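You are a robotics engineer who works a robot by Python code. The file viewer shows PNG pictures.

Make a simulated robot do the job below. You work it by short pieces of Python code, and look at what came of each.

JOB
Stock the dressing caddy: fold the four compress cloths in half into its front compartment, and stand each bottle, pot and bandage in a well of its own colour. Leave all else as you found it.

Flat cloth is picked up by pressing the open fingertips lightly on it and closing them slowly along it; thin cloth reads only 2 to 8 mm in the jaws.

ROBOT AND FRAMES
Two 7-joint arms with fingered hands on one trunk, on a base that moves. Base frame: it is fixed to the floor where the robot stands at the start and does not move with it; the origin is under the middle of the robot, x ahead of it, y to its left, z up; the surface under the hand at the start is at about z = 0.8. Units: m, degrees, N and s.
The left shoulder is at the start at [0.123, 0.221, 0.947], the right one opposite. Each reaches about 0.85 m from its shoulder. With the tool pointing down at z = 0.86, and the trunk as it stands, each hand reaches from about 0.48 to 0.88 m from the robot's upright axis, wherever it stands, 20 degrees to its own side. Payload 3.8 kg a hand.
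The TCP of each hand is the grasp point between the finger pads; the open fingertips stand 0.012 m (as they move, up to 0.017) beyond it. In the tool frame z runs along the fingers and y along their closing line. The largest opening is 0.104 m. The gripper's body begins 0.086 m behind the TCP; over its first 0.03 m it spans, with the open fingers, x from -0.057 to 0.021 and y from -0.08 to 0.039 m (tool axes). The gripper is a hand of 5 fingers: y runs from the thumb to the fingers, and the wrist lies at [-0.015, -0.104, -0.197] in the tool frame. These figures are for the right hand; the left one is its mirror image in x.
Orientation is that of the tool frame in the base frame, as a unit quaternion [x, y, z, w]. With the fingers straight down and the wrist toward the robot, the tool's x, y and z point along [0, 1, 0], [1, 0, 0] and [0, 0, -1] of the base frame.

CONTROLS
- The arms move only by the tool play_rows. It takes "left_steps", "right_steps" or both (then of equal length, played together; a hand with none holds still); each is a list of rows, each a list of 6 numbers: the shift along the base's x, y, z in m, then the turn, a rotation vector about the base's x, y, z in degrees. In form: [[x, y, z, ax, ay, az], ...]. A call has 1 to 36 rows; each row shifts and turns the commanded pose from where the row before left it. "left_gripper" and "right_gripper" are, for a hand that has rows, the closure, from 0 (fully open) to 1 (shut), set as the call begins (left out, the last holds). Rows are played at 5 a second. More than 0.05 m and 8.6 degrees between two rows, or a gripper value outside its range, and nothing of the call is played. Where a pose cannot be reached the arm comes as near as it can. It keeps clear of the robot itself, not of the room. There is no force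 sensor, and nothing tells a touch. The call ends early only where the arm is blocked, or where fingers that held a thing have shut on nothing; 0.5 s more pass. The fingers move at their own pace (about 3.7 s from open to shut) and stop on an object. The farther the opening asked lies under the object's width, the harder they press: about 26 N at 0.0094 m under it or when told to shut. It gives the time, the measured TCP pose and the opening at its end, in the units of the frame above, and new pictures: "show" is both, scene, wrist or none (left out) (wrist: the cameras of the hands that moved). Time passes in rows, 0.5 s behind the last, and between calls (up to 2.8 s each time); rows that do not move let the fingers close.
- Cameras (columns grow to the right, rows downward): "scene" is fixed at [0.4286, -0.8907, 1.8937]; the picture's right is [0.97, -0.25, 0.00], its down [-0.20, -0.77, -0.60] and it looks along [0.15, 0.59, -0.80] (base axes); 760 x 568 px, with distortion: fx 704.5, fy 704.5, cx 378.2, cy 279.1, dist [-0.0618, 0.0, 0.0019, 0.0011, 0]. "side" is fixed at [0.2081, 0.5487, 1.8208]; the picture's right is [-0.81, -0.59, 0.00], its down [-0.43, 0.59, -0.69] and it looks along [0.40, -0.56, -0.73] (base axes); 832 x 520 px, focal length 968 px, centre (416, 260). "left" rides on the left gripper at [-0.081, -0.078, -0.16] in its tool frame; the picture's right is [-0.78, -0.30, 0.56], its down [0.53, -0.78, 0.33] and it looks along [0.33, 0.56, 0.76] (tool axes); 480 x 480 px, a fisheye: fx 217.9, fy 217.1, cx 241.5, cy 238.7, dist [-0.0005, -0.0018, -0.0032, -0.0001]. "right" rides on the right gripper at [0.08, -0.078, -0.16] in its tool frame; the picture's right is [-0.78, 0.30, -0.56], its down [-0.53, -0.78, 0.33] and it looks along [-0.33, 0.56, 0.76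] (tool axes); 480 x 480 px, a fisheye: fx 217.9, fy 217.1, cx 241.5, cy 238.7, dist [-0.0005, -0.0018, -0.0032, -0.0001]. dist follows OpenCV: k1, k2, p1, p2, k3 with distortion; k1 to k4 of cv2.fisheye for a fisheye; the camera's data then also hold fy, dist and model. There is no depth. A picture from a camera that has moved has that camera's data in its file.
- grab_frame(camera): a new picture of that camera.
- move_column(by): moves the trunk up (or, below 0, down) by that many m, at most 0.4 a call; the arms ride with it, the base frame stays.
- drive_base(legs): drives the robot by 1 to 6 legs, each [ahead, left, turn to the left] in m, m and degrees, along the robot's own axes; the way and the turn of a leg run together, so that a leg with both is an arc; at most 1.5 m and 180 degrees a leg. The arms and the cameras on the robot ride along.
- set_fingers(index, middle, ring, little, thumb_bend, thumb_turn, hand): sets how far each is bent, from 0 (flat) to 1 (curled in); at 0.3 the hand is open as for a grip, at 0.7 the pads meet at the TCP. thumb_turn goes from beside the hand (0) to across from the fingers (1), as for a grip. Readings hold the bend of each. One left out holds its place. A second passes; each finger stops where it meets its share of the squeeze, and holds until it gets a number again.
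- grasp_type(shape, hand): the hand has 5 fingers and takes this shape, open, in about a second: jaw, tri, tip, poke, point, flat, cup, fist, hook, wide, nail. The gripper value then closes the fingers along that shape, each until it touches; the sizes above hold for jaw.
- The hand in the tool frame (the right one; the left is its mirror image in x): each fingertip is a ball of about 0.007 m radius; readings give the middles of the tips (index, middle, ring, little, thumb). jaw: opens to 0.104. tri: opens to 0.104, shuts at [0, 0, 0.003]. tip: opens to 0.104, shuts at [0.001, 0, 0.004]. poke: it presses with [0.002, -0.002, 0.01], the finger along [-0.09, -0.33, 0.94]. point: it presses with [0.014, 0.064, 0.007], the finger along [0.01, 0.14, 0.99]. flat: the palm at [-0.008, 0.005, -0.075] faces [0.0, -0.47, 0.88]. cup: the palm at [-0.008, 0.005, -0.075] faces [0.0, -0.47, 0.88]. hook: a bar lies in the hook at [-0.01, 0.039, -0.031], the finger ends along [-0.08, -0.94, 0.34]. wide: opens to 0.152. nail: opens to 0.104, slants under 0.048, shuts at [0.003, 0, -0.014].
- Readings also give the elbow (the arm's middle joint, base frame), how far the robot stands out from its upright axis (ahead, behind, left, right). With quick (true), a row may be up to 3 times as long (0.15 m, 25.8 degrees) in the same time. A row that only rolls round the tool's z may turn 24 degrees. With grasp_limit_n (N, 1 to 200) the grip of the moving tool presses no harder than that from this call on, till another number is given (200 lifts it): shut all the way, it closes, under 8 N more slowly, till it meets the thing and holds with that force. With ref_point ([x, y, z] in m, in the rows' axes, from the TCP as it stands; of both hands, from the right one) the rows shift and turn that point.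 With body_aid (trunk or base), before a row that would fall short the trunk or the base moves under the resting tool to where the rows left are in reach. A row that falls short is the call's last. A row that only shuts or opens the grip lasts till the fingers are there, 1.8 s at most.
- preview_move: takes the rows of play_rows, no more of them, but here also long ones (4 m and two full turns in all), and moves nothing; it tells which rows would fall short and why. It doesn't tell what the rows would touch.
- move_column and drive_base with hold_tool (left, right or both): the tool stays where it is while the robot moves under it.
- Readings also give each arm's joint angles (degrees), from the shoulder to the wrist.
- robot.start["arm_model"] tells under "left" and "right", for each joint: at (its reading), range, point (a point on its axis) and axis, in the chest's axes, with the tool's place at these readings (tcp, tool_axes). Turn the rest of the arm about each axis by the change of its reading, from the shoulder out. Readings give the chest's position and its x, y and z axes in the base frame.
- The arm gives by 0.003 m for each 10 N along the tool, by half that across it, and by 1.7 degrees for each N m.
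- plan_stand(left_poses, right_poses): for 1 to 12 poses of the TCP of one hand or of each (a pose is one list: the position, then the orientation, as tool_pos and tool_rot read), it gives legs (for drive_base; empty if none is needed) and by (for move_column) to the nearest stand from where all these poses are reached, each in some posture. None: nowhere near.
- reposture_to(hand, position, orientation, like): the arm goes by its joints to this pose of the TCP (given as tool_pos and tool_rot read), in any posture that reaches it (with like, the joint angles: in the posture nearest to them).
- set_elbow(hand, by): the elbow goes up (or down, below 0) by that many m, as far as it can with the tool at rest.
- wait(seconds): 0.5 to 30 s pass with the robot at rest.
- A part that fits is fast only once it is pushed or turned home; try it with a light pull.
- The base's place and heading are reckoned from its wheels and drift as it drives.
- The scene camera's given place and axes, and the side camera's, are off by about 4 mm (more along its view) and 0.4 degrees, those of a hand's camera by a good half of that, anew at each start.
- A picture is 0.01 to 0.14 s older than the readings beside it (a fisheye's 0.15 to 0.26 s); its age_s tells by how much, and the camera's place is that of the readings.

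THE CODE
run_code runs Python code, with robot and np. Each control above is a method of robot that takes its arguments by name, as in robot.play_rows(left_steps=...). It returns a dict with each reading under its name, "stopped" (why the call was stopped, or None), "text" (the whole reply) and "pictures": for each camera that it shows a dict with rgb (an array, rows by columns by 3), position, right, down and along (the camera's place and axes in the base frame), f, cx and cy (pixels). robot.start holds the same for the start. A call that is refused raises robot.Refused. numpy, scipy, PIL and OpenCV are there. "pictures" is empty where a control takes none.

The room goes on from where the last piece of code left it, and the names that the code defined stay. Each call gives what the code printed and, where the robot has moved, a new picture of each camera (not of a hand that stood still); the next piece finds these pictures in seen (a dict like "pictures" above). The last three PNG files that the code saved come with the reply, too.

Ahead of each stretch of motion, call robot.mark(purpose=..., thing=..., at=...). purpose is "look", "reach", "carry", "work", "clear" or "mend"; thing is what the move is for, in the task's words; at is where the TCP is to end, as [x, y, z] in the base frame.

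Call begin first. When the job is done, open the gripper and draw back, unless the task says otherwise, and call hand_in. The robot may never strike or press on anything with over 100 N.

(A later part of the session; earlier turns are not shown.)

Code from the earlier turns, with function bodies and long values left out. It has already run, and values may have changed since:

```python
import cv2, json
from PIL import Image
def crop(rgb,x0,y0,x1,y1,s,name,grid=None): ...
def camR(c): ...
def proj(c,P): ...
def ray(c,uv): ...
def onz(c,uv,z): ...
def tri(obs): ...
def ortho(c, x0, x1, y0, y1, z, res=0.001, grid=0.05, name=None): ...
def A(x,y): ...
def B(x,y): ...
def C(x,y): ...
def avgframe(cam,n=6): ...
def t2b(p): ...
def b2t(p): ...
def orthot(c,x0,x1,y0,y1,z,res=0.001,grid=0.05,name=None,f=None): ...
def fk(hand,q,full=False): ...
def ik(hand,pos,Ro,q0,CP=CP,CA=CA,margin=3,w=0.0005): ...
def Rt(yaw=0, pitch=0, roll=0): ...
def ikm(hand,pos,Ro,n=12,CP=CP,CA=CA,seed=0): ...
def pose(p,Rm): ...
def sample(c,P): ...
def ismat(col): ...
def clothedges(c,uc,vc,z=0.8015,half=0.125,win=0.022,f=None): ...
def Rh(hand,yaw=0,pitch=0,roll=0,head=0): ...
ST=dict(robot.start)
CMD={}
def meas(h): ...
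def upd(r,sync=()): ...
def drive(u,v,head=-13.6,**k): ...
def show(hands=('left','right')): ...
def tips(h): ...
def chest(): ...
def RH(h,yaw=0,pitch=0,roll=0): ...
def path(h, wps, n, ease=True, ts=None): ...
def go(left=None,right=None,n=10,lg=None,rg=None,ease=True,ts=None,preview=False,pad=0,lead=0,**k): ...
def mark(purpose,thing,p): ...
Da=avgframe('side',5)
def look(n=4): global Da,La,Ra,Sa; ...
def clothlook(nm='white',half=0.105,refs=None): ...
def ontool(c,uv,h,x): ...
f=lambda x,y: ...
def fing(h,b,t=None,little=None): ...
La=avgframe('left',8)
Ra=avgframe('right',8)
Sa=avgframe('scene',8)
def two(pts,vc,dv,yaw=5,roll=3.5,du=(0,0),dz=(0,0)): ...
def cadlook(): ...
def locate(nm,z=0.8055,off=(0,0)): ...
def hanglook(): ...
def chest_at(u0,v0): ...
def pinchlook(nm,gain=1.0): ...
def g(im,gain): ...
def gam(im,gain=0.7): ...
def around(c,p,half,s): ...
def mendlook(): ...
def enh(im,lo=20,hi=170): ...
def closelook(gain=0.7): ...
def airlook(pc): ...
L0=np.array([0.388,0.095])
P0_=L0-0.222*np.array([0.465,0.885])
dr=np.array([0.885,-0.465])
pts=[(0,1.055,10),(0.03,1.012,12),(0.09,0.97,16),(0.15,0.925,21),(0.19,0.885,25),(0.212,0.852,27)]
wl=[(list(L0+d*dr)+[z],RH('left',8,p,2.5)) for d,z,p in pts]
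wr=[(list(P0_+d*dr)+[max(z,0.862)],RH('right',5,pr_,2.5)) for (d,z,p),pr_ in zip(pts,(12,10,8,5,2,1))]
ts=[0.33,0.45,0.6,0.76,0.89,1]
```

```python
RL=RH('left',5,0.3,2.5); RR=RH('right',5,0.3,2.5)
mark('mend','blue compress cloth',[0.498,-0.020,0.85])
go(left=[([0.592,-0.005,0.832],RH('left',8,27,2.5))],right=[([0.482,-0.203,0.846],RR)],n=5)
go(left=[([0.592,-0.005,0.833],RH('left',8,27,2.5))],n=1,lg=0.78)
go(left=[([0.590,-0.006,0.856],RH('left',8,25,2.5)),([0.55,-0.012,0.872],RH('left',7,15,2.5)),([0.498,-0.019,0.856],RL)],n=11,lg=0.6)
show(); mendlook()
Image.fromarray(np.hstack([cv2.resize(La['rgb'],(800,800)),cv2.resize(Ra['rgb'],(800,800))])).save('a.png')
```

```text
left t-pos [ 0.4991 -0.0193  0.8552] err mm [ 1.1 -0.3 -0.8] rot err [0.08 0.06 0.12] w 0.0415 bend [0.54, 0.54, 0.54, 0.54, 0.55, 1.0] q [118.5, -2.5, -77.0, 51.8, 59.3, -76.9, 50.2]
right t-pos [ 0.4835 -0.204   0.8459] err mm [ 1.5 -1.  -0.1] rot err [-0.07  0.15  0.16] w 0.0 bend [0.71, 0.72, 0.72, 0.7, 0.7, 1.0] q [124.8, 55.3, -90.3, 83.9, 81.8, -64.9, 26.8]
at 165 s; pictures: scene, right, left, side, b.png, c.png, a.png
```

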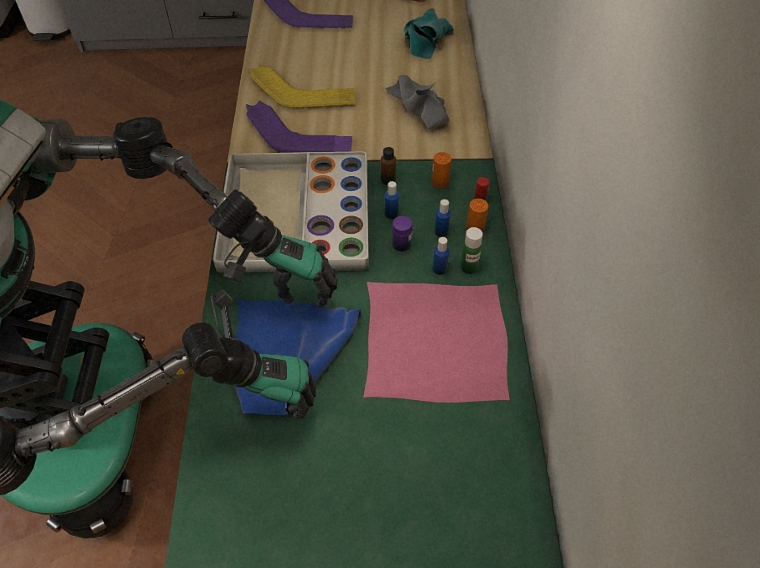

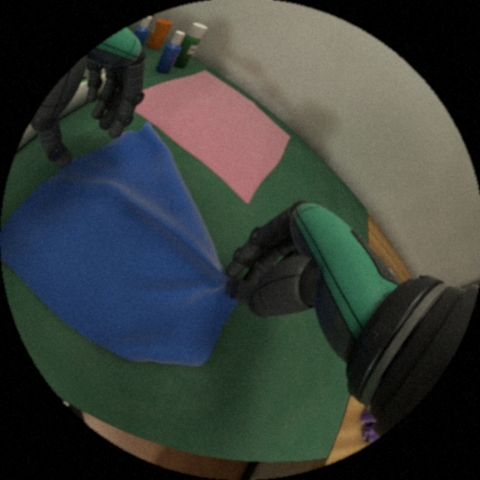

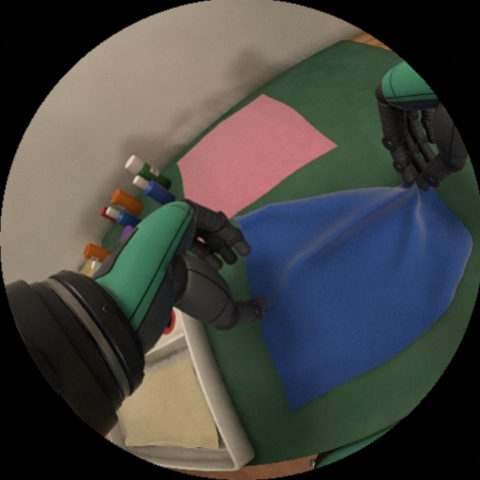

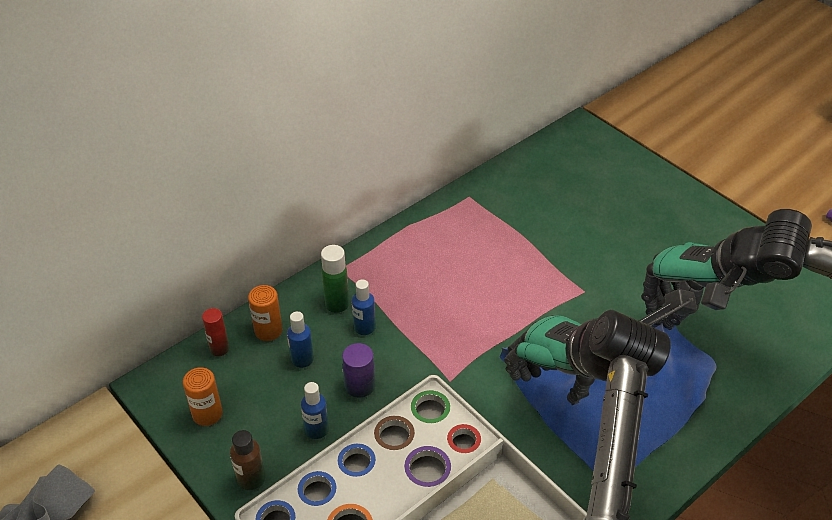

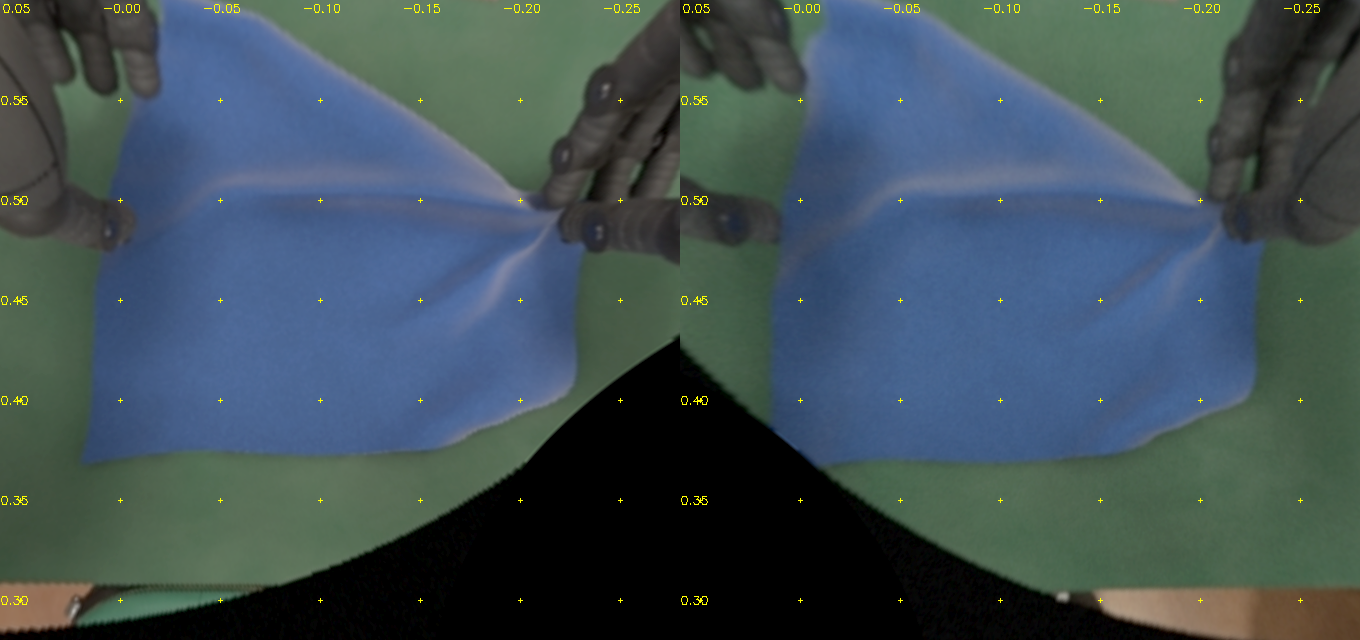

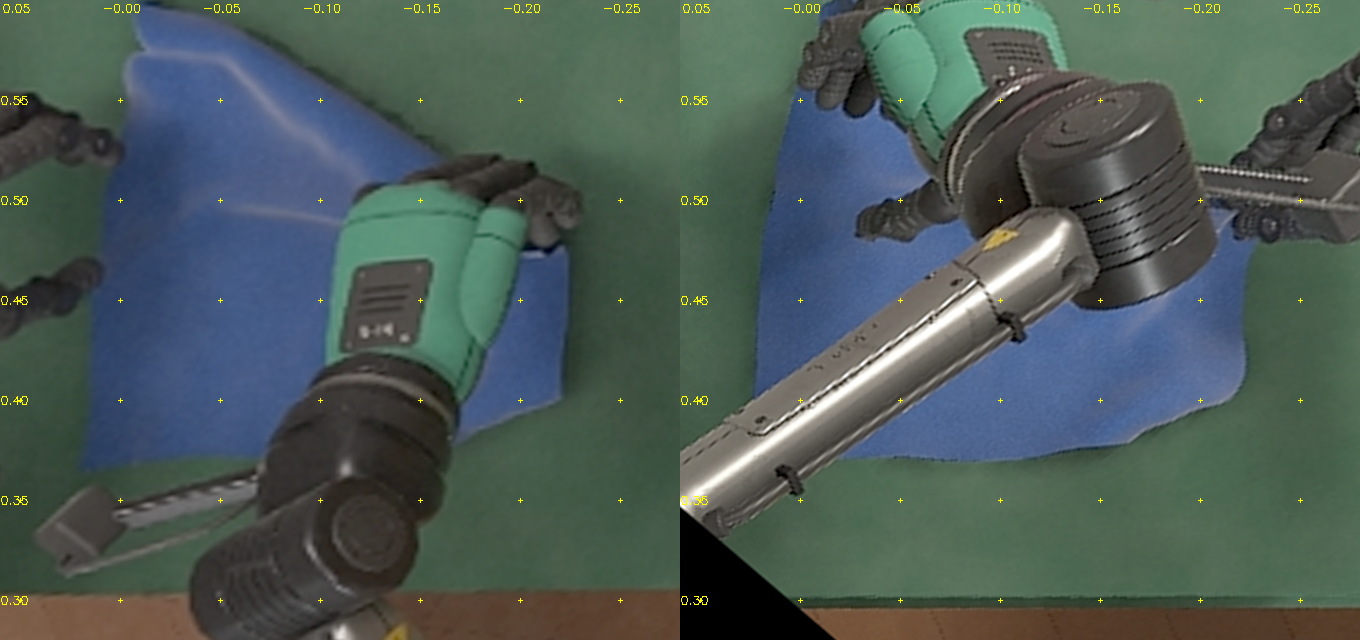

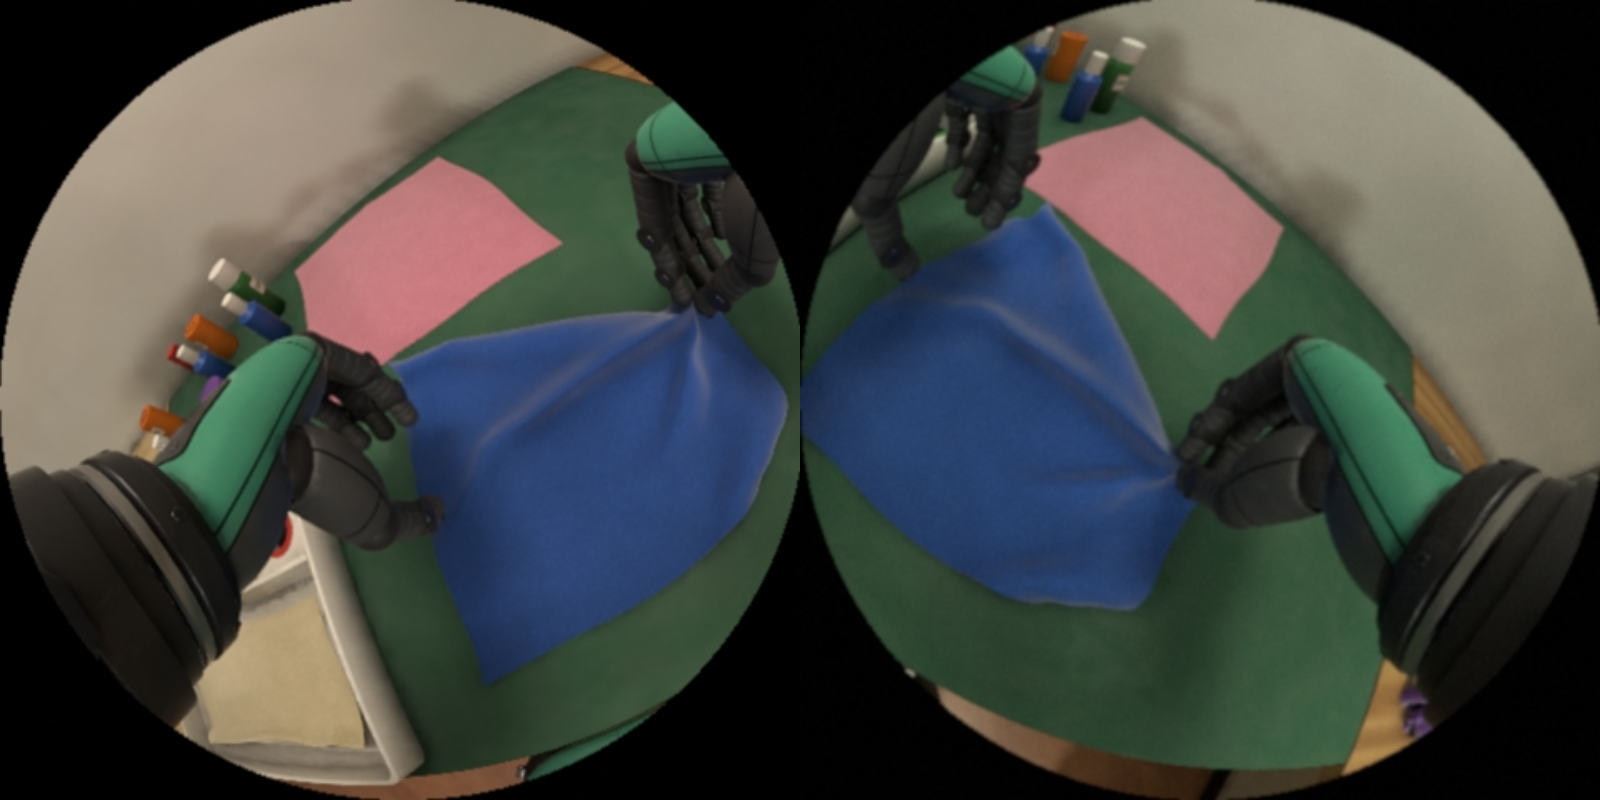

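```python
mark('mend','blue compress cloth',[0.493,-0.026,0.8137])
RR2=RH('right',6,0.3,4)
go(left=[([0.504,-0.026,0.826],RL),([0.504,-0.026,0.8137],RL)],right=[([0.484,-0.203,0.843],RR2),([0.485,-0.203,0.840],RR2)],n=6,lg=0.55,pad=1)
show()
def lpl(gain=1.3):
    look(6)
    a=np.hstack([crop(La['rgb'],190,200,330,340,5,'a.png'),around(Ra,t2b(tips('left')[[0,4]].mean(0)),70,5)[:700,:700]])
    Image.fromarray(gam(a)).save('a.png')
    Image.fromarray(gam(np.hstack([orthot(c,0.33,0.62,-0.25,0.06,0.806,res=0.0005) for c in(La,Ra)]))).save('b.png')
    Image.fromarray(gam(around(Sa,t2b(tips('left')[[0,4]].mean(0)),60,6))).save('c.png')
lpl(); print(tips('left').round(4))
```

```text
left t-pos [ 0.5054 -0.0261  0.8152] err mm [ 1.4 -0.1  1.5] rot err [ 0.18 -0.17  0.22] w 0.0467 bend [0.52, 0.52, 0.53, 0.52, 0.52, 1.0] q [118.8, -3.2, -86.2, 50.3, 64.2, -70.2, 53.2]
right t-pos [ 0.4857 -0.2038  0.8398] err mm [ 0.7 -0.8 -0.2] rot err [-0.16 -0.03 -0.11] w 0.0 bend [0.71, 0.72, 0.72, 0.7, 0.7, 1.0] q [123.7, 55.4, -89.9, 82.9, 83.2, -63.4, 25.2]
[[ 0.5347 -0.0352  0.812 ]
 [ 0.537  -0.0169  0.8116]
 [ 0.5373 -0.0017  0.8146]
 [ 0.5416  0.0145  0.8259]
 [ 0.4746 -0.0242  0.8118]]
at 167 s; pictures: scene, right, left, side, b.png, t.png, c.png
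```

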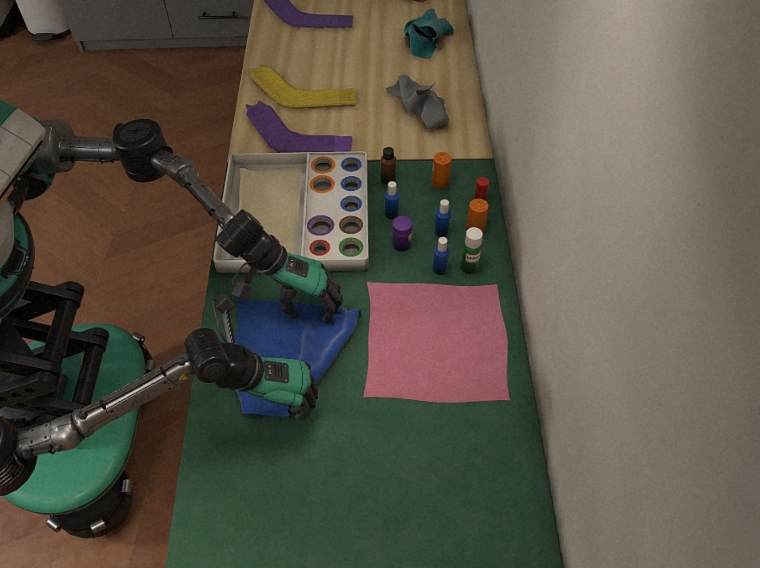

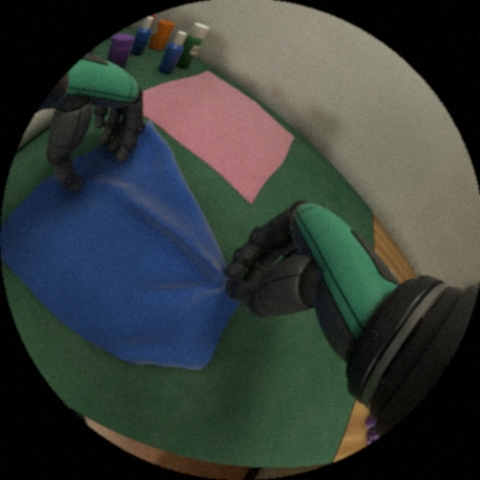

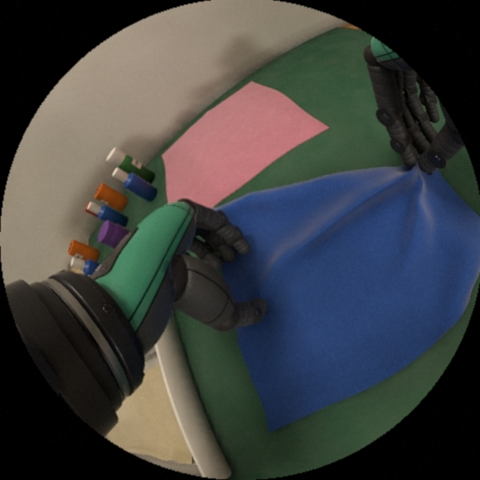

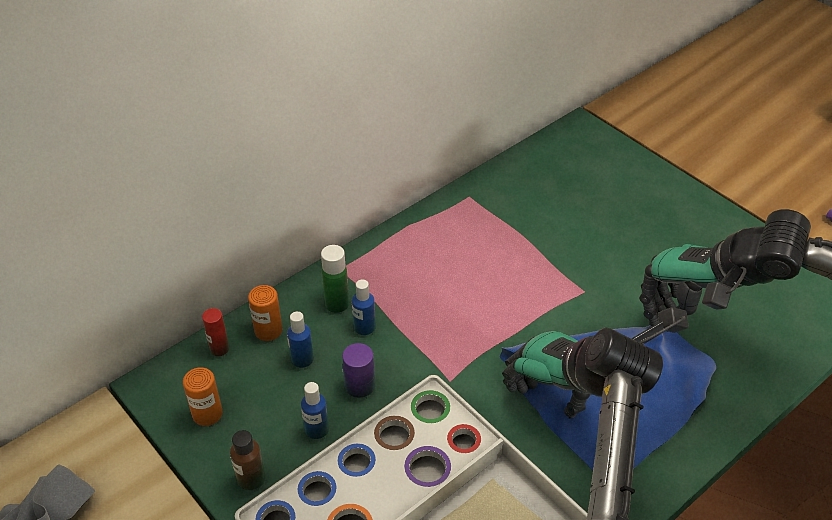

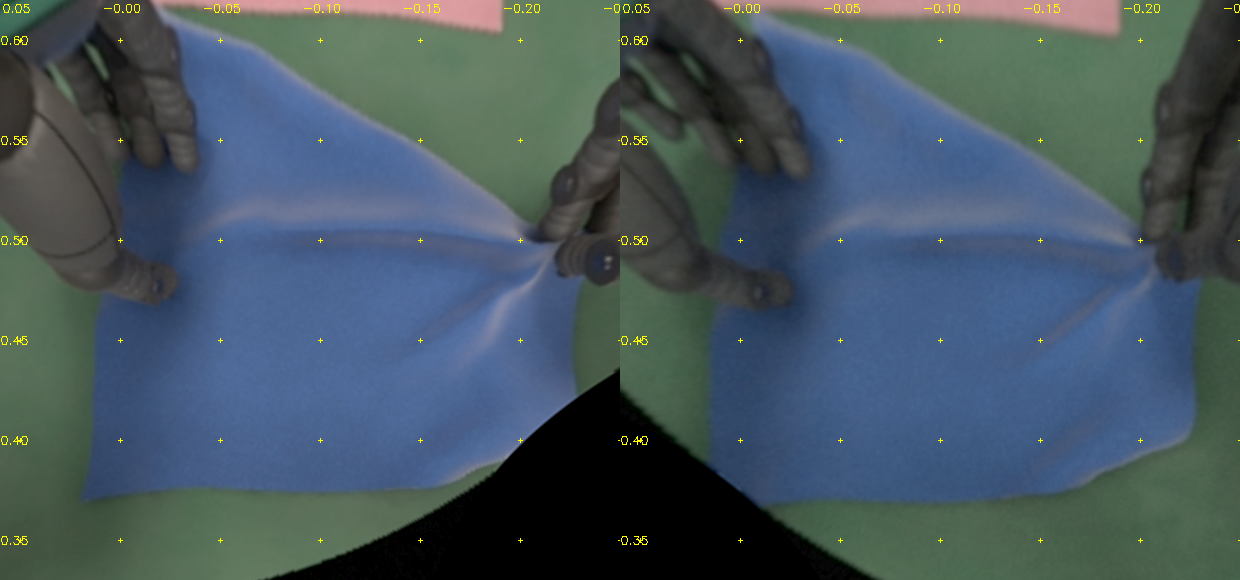

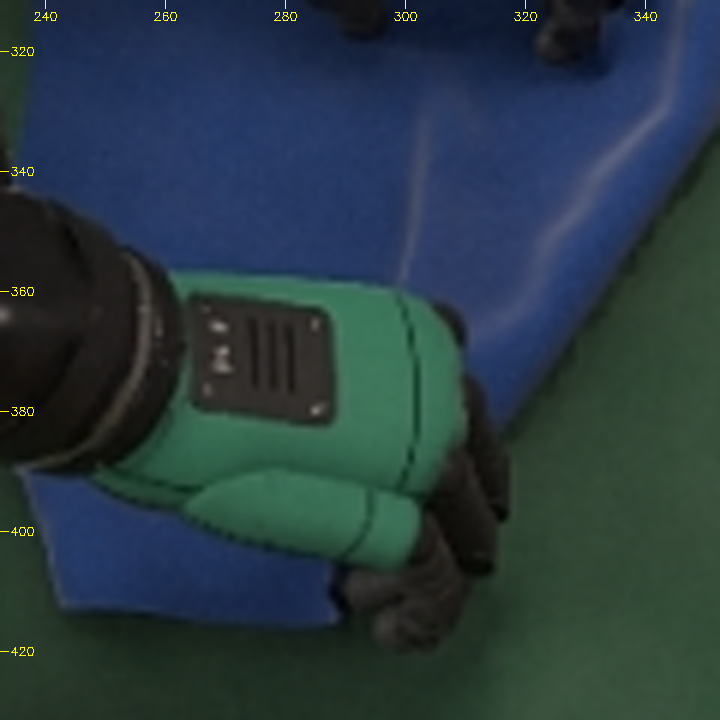

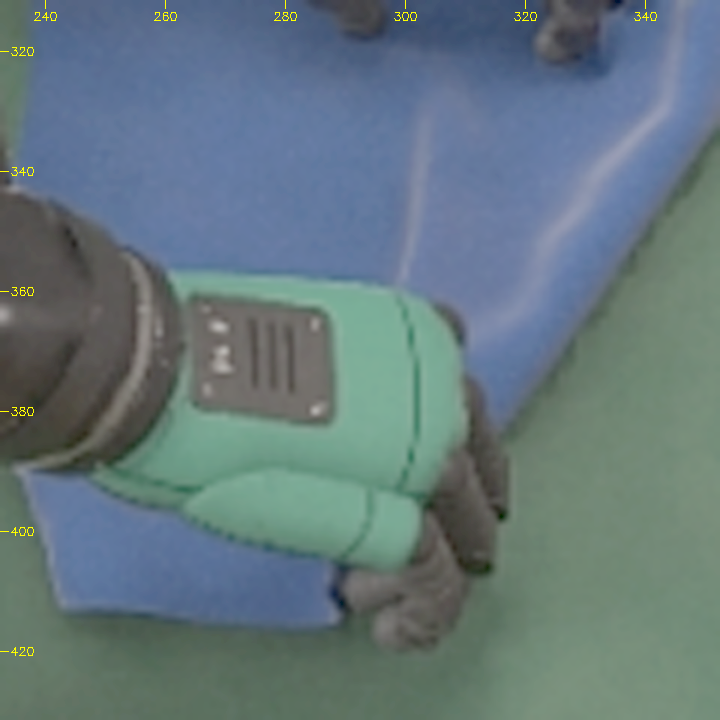

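```python
def lpl(h='left'):
    look(6); p=tips(h)[[0,4]].mean(0)
    own=crop(La['rgb'],190,200,330,340,4,'t.png') if h=='left' else crop(Ra['rgb'],150,200,290,340,4,'t.png')
    oth=around(Ra if h=='left' else La,p,56,5)[:560,:560]; sc=around(Sa,p,40,7)[:560,:560]
    B=gam(np.hstack([orthot(c,0.33,0.62,-0.25,0.06,0.806,res=0.0005) for c in(La,Ra)]))
    Image.fromarray(gam(np.hstack([own,oth,sc]))).save('a.png')
    Image.fromarray(B).save('b.png')
go(left=[([0.494,-0.026,0.8137],RL)],n=4,lg=0.80,ease=False)
show(('left',)); lpl(); print(tips('left').round(4))
```

```text
STOPPED: stopped in row 4 (left hand): the held thing left the tool; the commanded pose is now the measured one
clock: 168.5
left_tool_pos: [0.4736, -0.1417, 0.8161]
left_tool_rot: [0.812, 0.584, -0.015, 0.014]
left_gripper_width: 0.0217
left_shape: jaw
left_bend: [0.59, 0.62, 0.62, 0.62, 0.61, 1.0]
left_fingertips: [[-0.0062, 0.0212, 0.0042], [0.0103, 0.0166, 0.0038], [0.0277, 0.0179, 0.0], [0.0422, 0.0197, -0.0124], [0.0001, -0.0204, 0.0028]]
left_joint angles: [118.9, -1.2, -86.2, 55.1, 63.6, -71.7, 55.7]
left_elbow: [0.2429, 0.2101, 0.976]
right_tool_pos: [0.4241, -0.3125, 0.8399]
right_tool_rot: [0.753, 0.658, 0.027, -0.02]
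right_gripper_width: 0.0
right_shape: fingers
right_bend: [0.71, 0.72, 0.72, 0.7, 0.7, 1.0]
right_fingertips: [[0.0073, 0.0064, 0.003], [-0.011, 0.0038, 0.001], [-0.0258, 0.0035, -0.0026], [-0.0428, 0.0101, -0.0117], [0.0005, -0.0082, 0.0024]]
right_joint angles: [123.8, 55.4, -89.9, 82.9, 83.2, -63.5, 25.2]
right_elbow: [-0.005, -0.3781, 0.981]
left joints allow a turn about the tool's z of: [60.0, -30.0]
trunk travel left (down, up): [-0.058, 0.398]
robot x, y, heading: [-0.1996, 0.1253, -14.0]
stands out: [0.78, 0.38, 0.35, 0.51]
chest position: [-0.1177, 0.1067, 0.9629]
chest axes: [[0.891, -0.215, -0.3997], [0.2346, 0.9721, 0.0], [0.3886, -0.0938, 0.9166]]
stopped in row 4 (left hand): the held thing left the tool; the commanded pose is now the measured one
left t-pos [ 0.4936 -0.0264  0.8161] err mm [-0.4 -0.4  2.4] rot err [ 0.17 -0.01  0.06] w 0.0217 bend [0.59, 0.62, 0.62, 0.62, 0.61, 1.0] q [118.9, -1.2, -86.2, 55.1, 63.6, -71.7, 55.7]
[[ 5.142e-01 -3.450e-02  8.123e-01]
 [ 5.111e-01 -1.770e-02  8.120e-01]
 [ 5.139e-01 -3.000e-04  8.151e-01]
 [ 5.169e-01  1.450e-02  8.269e-01]
 [ 4.733e-01 -2.460e-02  8.132e-01]]
at 169 s; pictures: scene, left, side, t.png, a.png, b.png
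```

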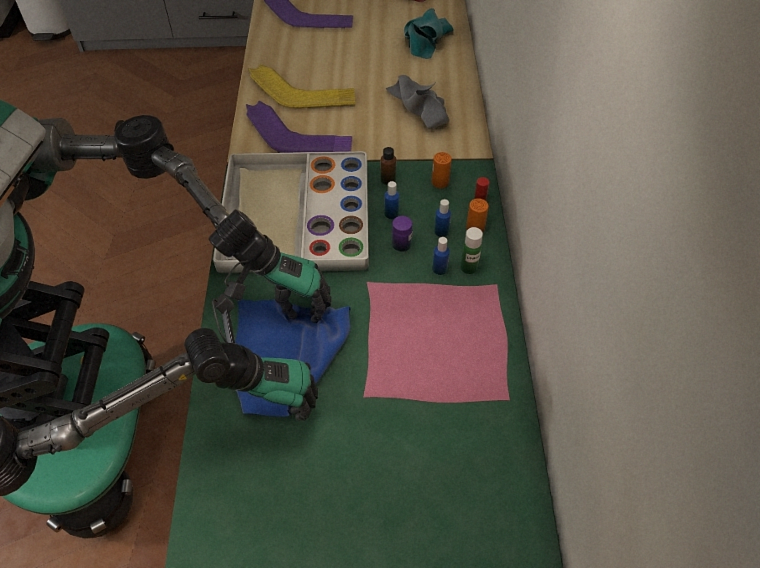

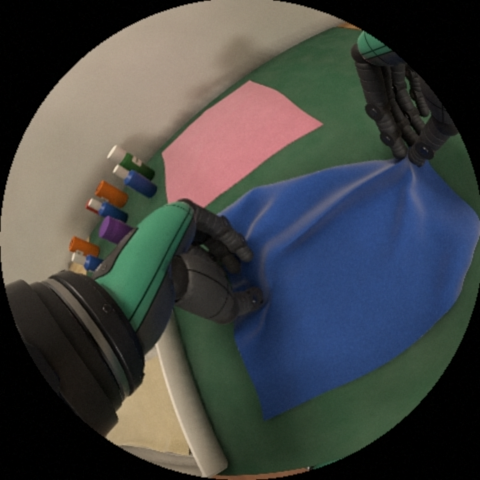

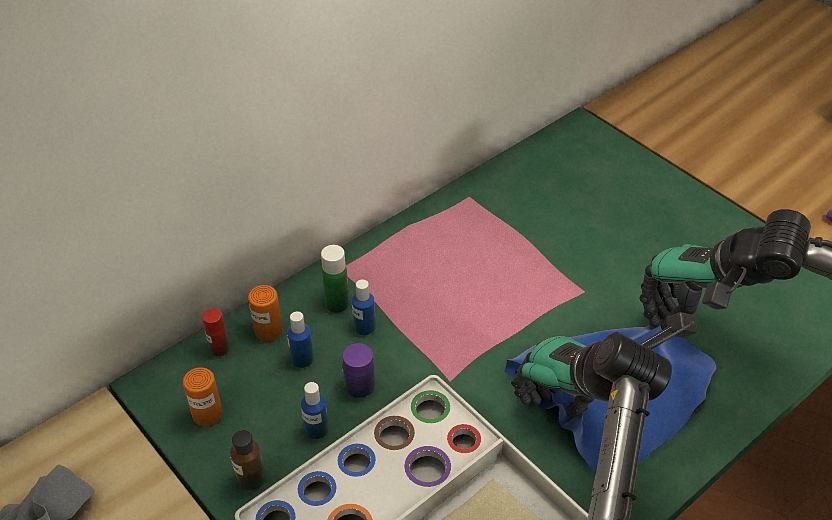

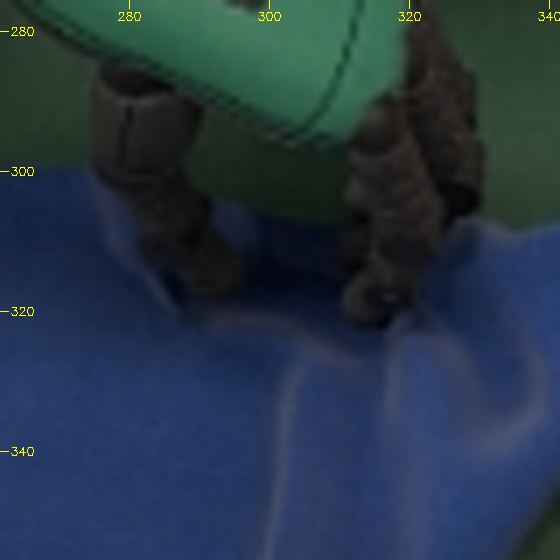

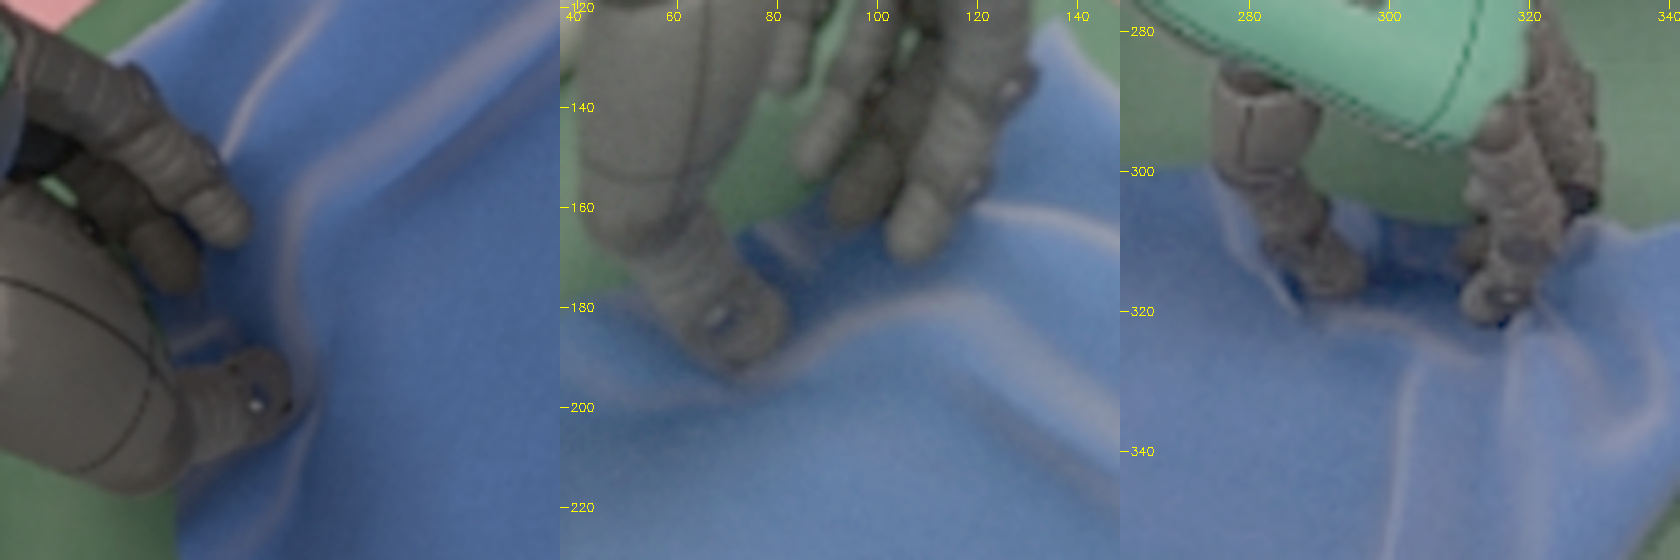

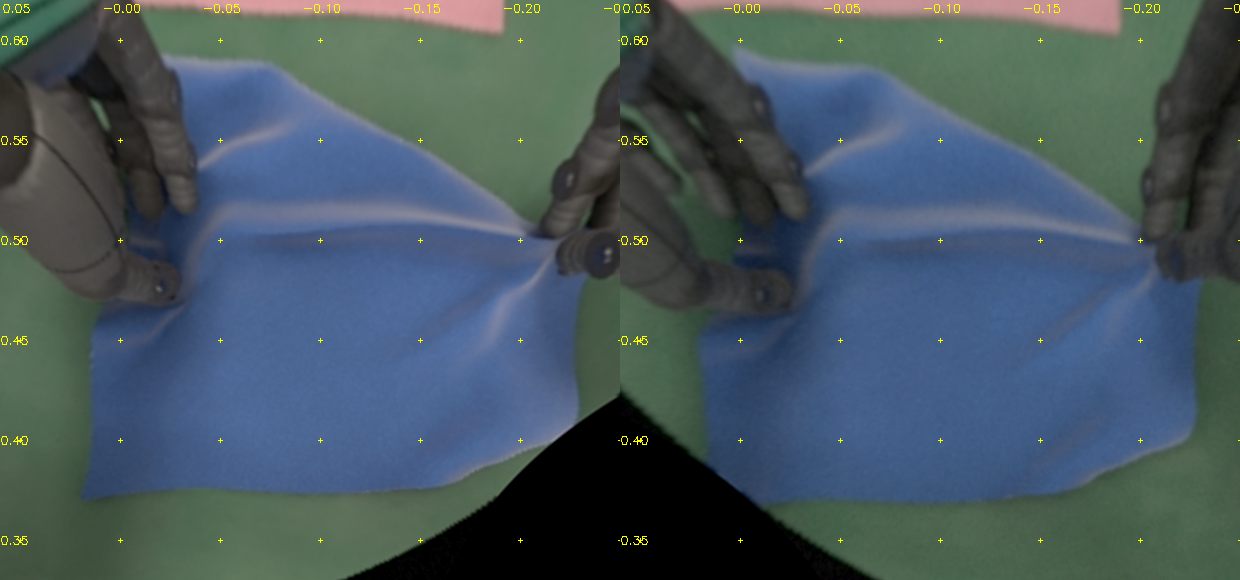

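```python
CMD['left']=meas('left')
RL3=RH('left',5,3.0,2.5)
go(left=[([0.4925,-0.026,0.8137],RL3)],n=2)
show(('left',)); print(tips('left').round(4).tolist())
fing('left',0.66,t=0.65)
lpl(); print(tips('left').round(4).tolist())
```

```text
left t-pos [ 0.4925 -0.0265  0.816 ] err mm [ 0.  -0.5  2.3] rot err [-0.07  0.21  0.17] w 0.0226 bend [0.62, 0.6, 0.62, 0.62, 0.61, 1.0] q [118.7, 0.7, -87.0, 59.5, 61.0, -70.6, 59.1]
[[0.51, -0.0346, 0.8137], [0.5136, -0.0173, 0.8115], [0.5127, -0.0005, 0.8156], [0.5152, 0.0144, 0.8274], [0.4744, -0.0259, 0.8126]]
left 0.66 [0.66, 0.66, 0.66, 0.66, 0.64, 1.0] w 0.0154 err [-0.8 -0.8  2.6] [[0.0126, 0.0042], [0.0119, 0.0047], [-0.0167, 0.0033]]
[[0.5039, -0.0344, 0.813], [0.5046, -0.0177, 0.8117], [0.5072, -0.0005, 0.8156], [0.5094, 0.0154, 0.8275], [0.4752, -0.0259, 0.8122]]
at 171 s; pictures: scene, left, side, t.png, a.png, b.png
```

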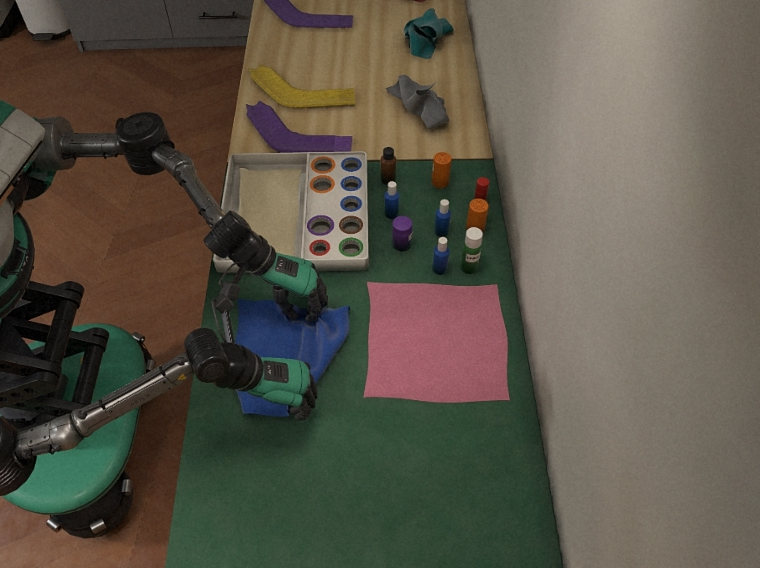

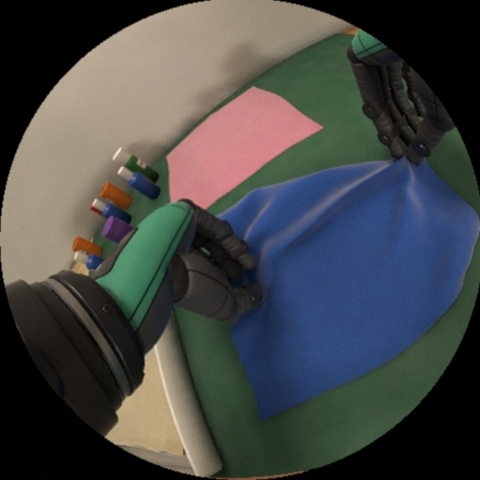

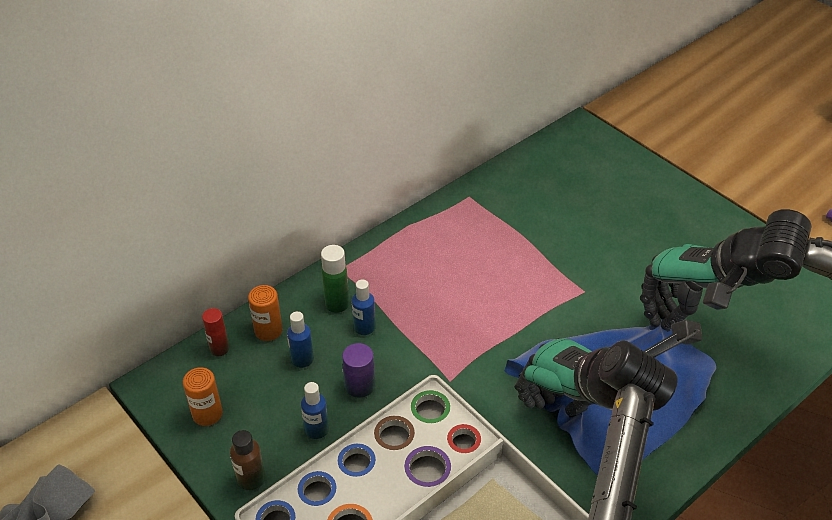

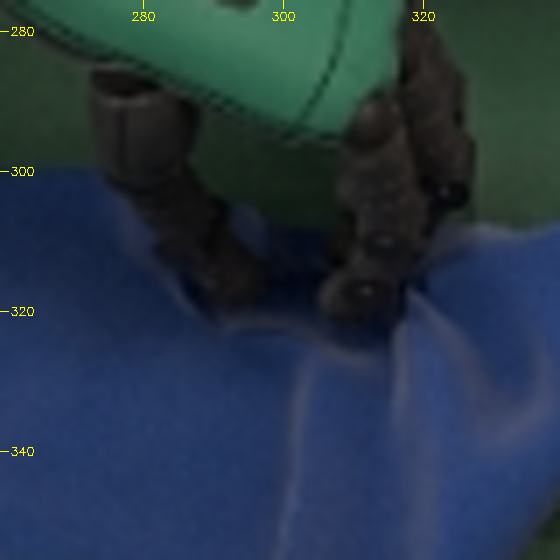

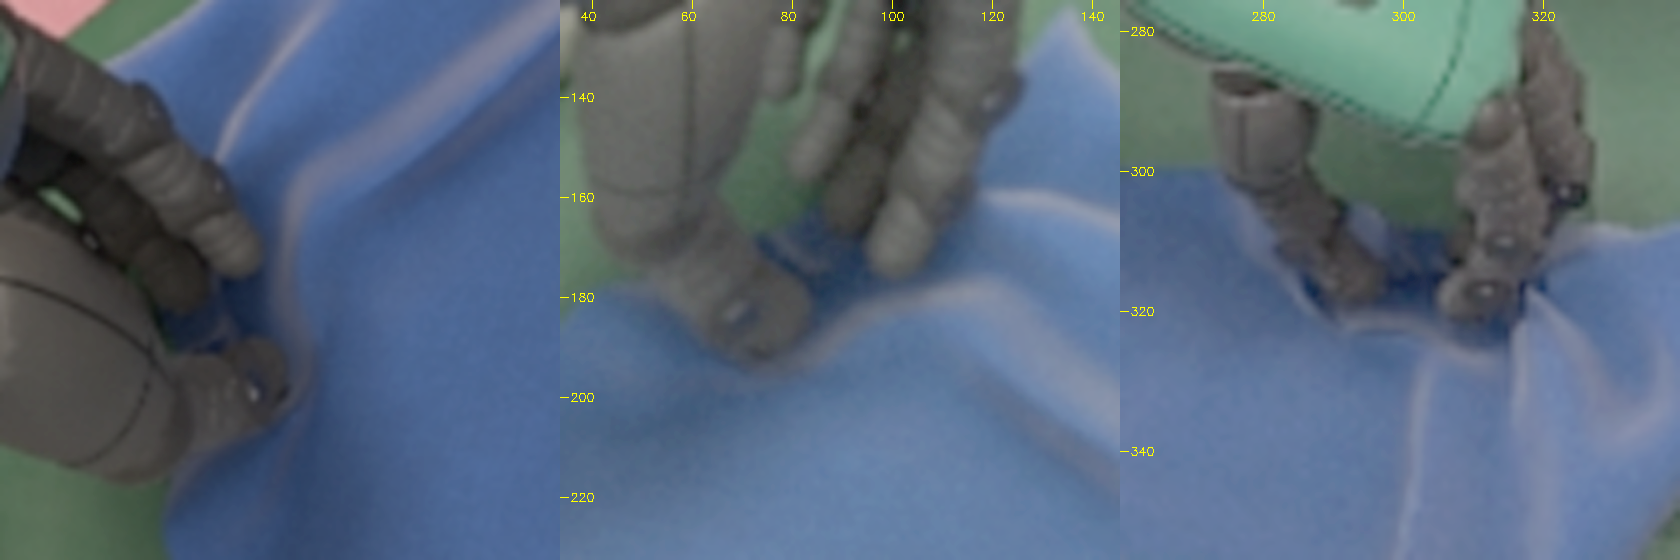

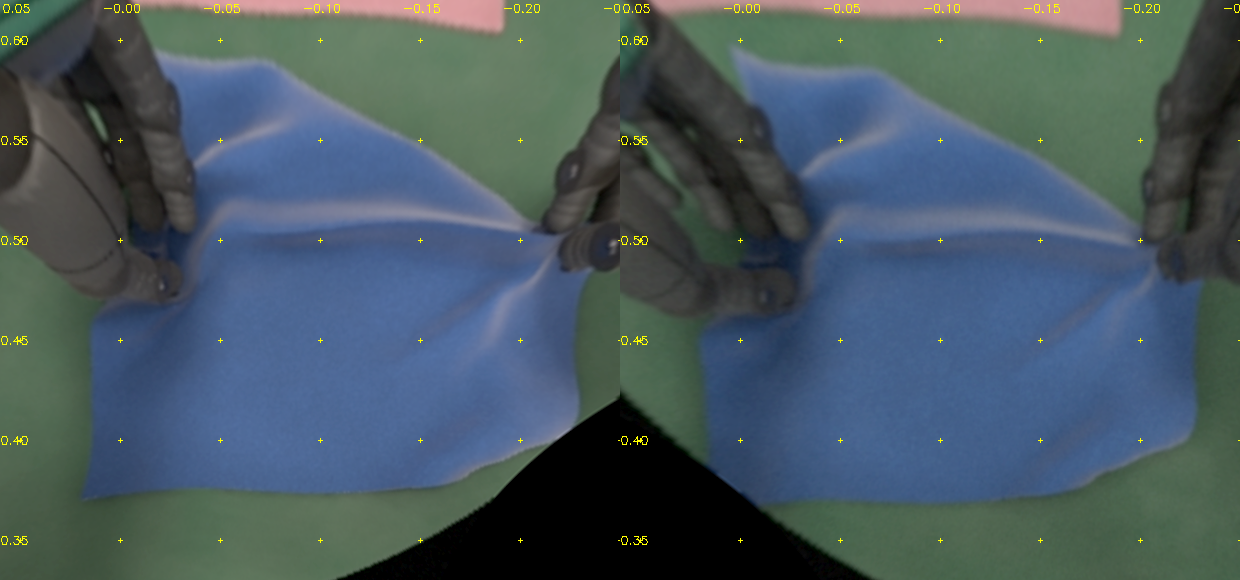

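```python
look(12); p=tips('left')[[0,4]].mean(0)
def g2(im,g=0.5):
    return (255*np.clip(im.astype(float)/np.percentile(im,99.5),0,1)**g).astype(np.uint8)
A=[g2(around(La,p,40,10)[:800,:800]),g2(around(Ra,p,40,10)[:800,:800])]
B=[g2(around(Sa,p,28,14)[:780,:780]),g2(around(Da,p,39,10)[:780,:780])]
Image.fromarray(np.hstack(A)).save('a.png');Image.fromarray(np.hstack(B)).save('b.png')
```

```text
at 171 s; pictures: t.png, a.png, b.png
```

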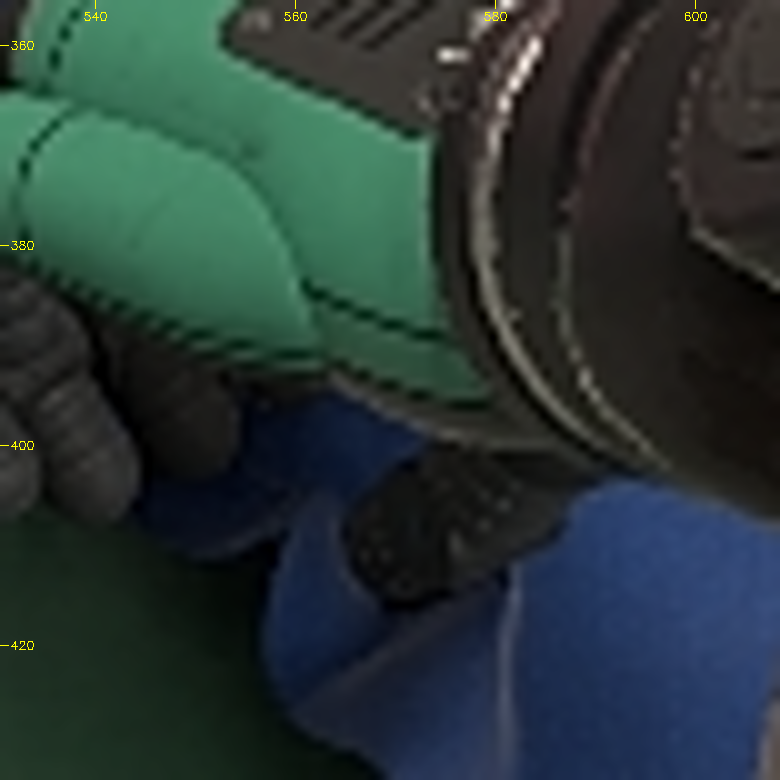

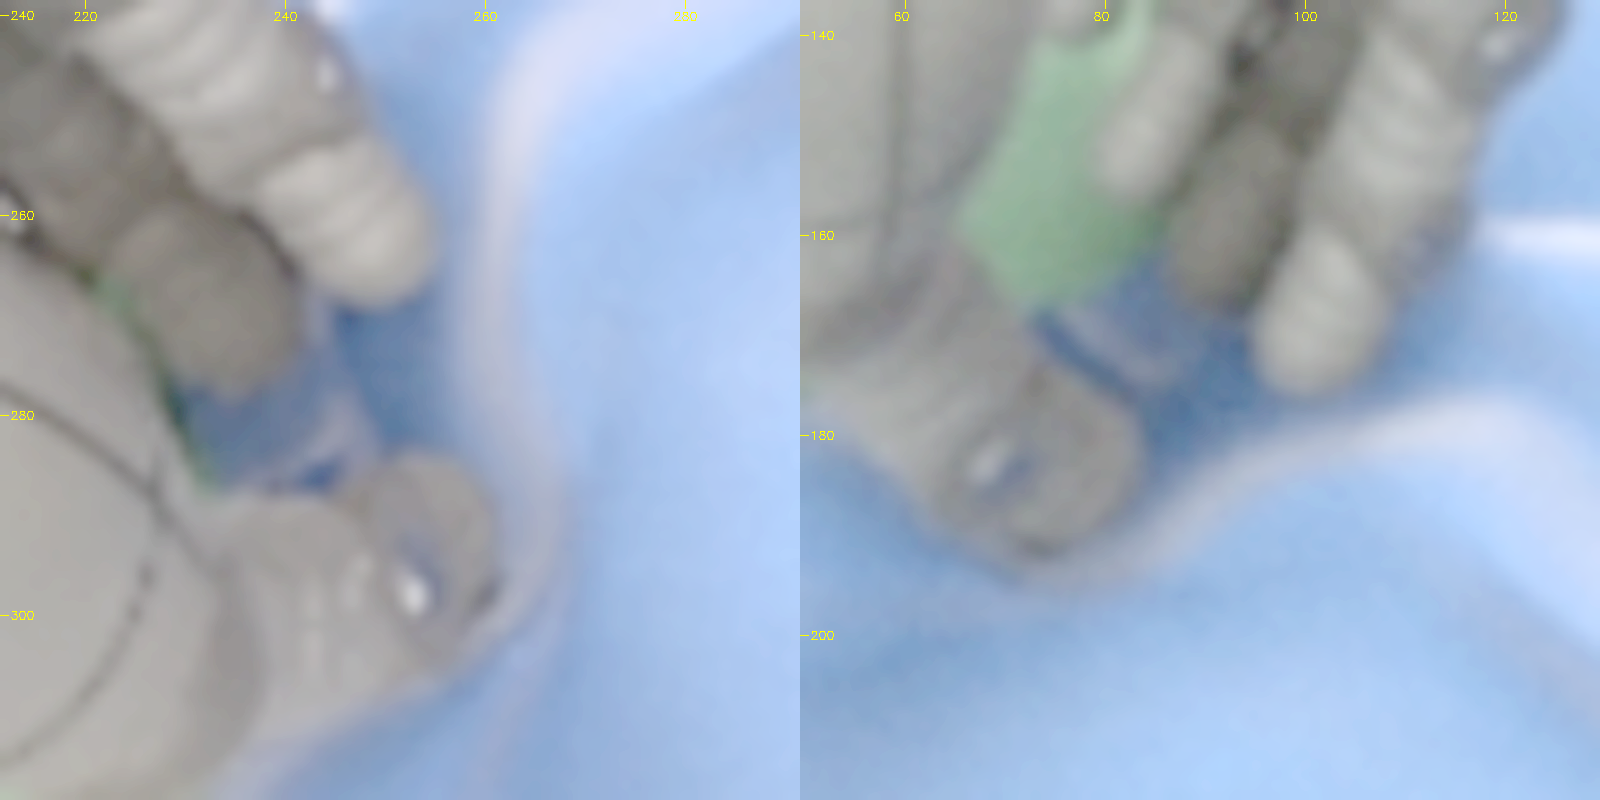

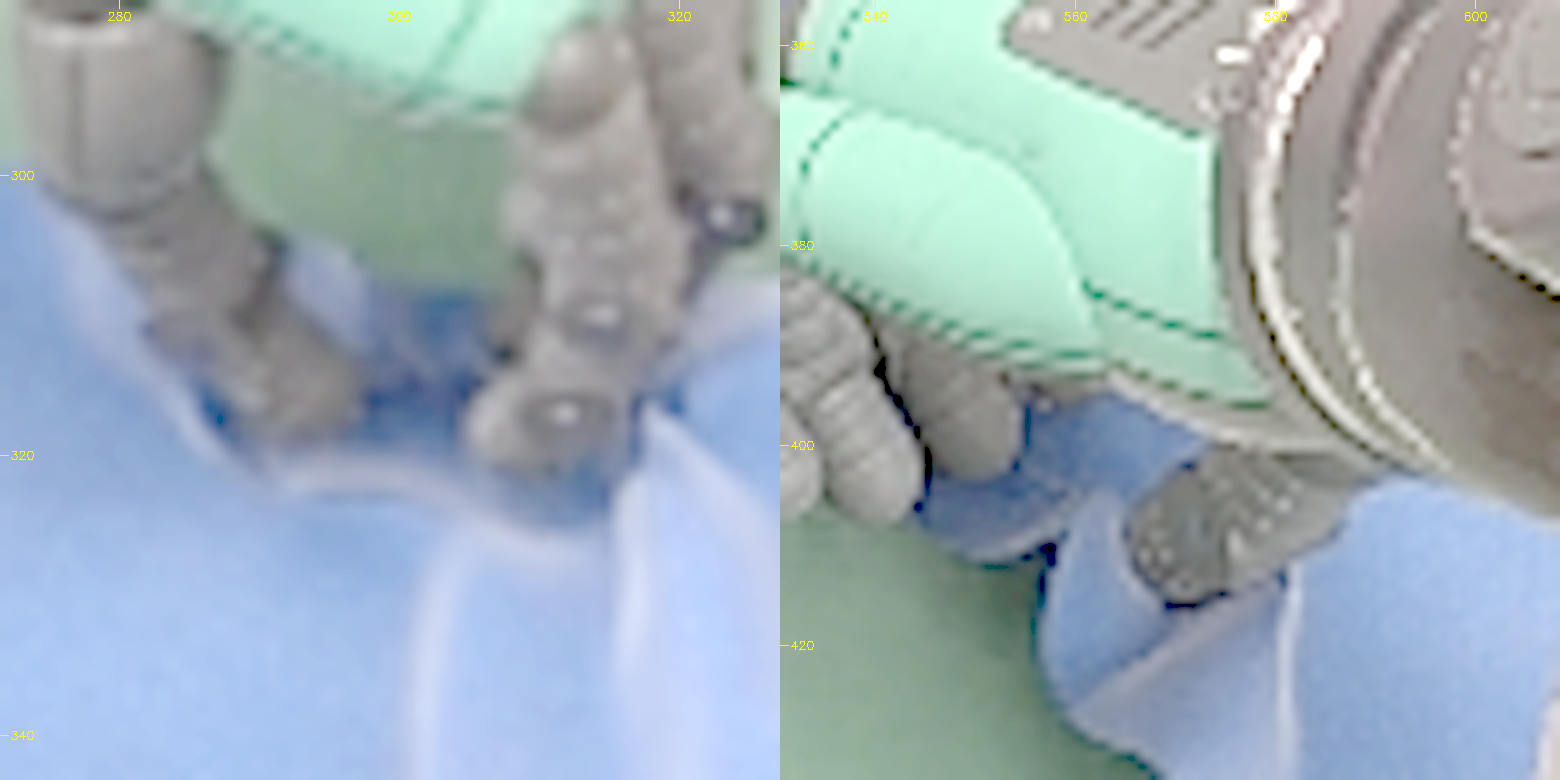

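```python
fing('left',0.725)
def close4(h='left'):
    look(10); p=tips(h)[[0,4]].mean(0)
    A=np.hstack([g2(around(La,p,40,10)[:800,:800]),g2(around(Ra,p,40,10)[:800,:800])])
    B=np.hstack([g2(around(Sa,p,28,14)[:780,:780]),g2(around(Da,p,39,10)[:780,:780])])
    Image.fromarray(gam(np.hstack([orthot(c,0.33,0.62,-0.25,0.06,0.806,res=0.0005) for c in(La,Ra)]))).save('c.png')
    Image.fromarray(A).save('a.png');Image.fromarray(B).save('b.png')
close4(); print(tips('left').round(4).tolist())
```

```text
left 0.725 [0.71, 0.71, 0.72, 0.7, 0.71, 1.0] w 0.0 err [ 0.  -0.8  0.5] [[0.005, 0.002], [0.0048, 0.0014], [-0.0059, 0.002]]
[[0.4971, -0.0331, 0.8127], [0.4983, -0.0164, 0.8125], [0.4977, 0.0005, 0.8166], [0.5049, 0.0154, 0.8248], [0.4866, -0.0283, 0.812]]
at 172 s; pictures: scene, left, side, c.png, a.png, b.png
```

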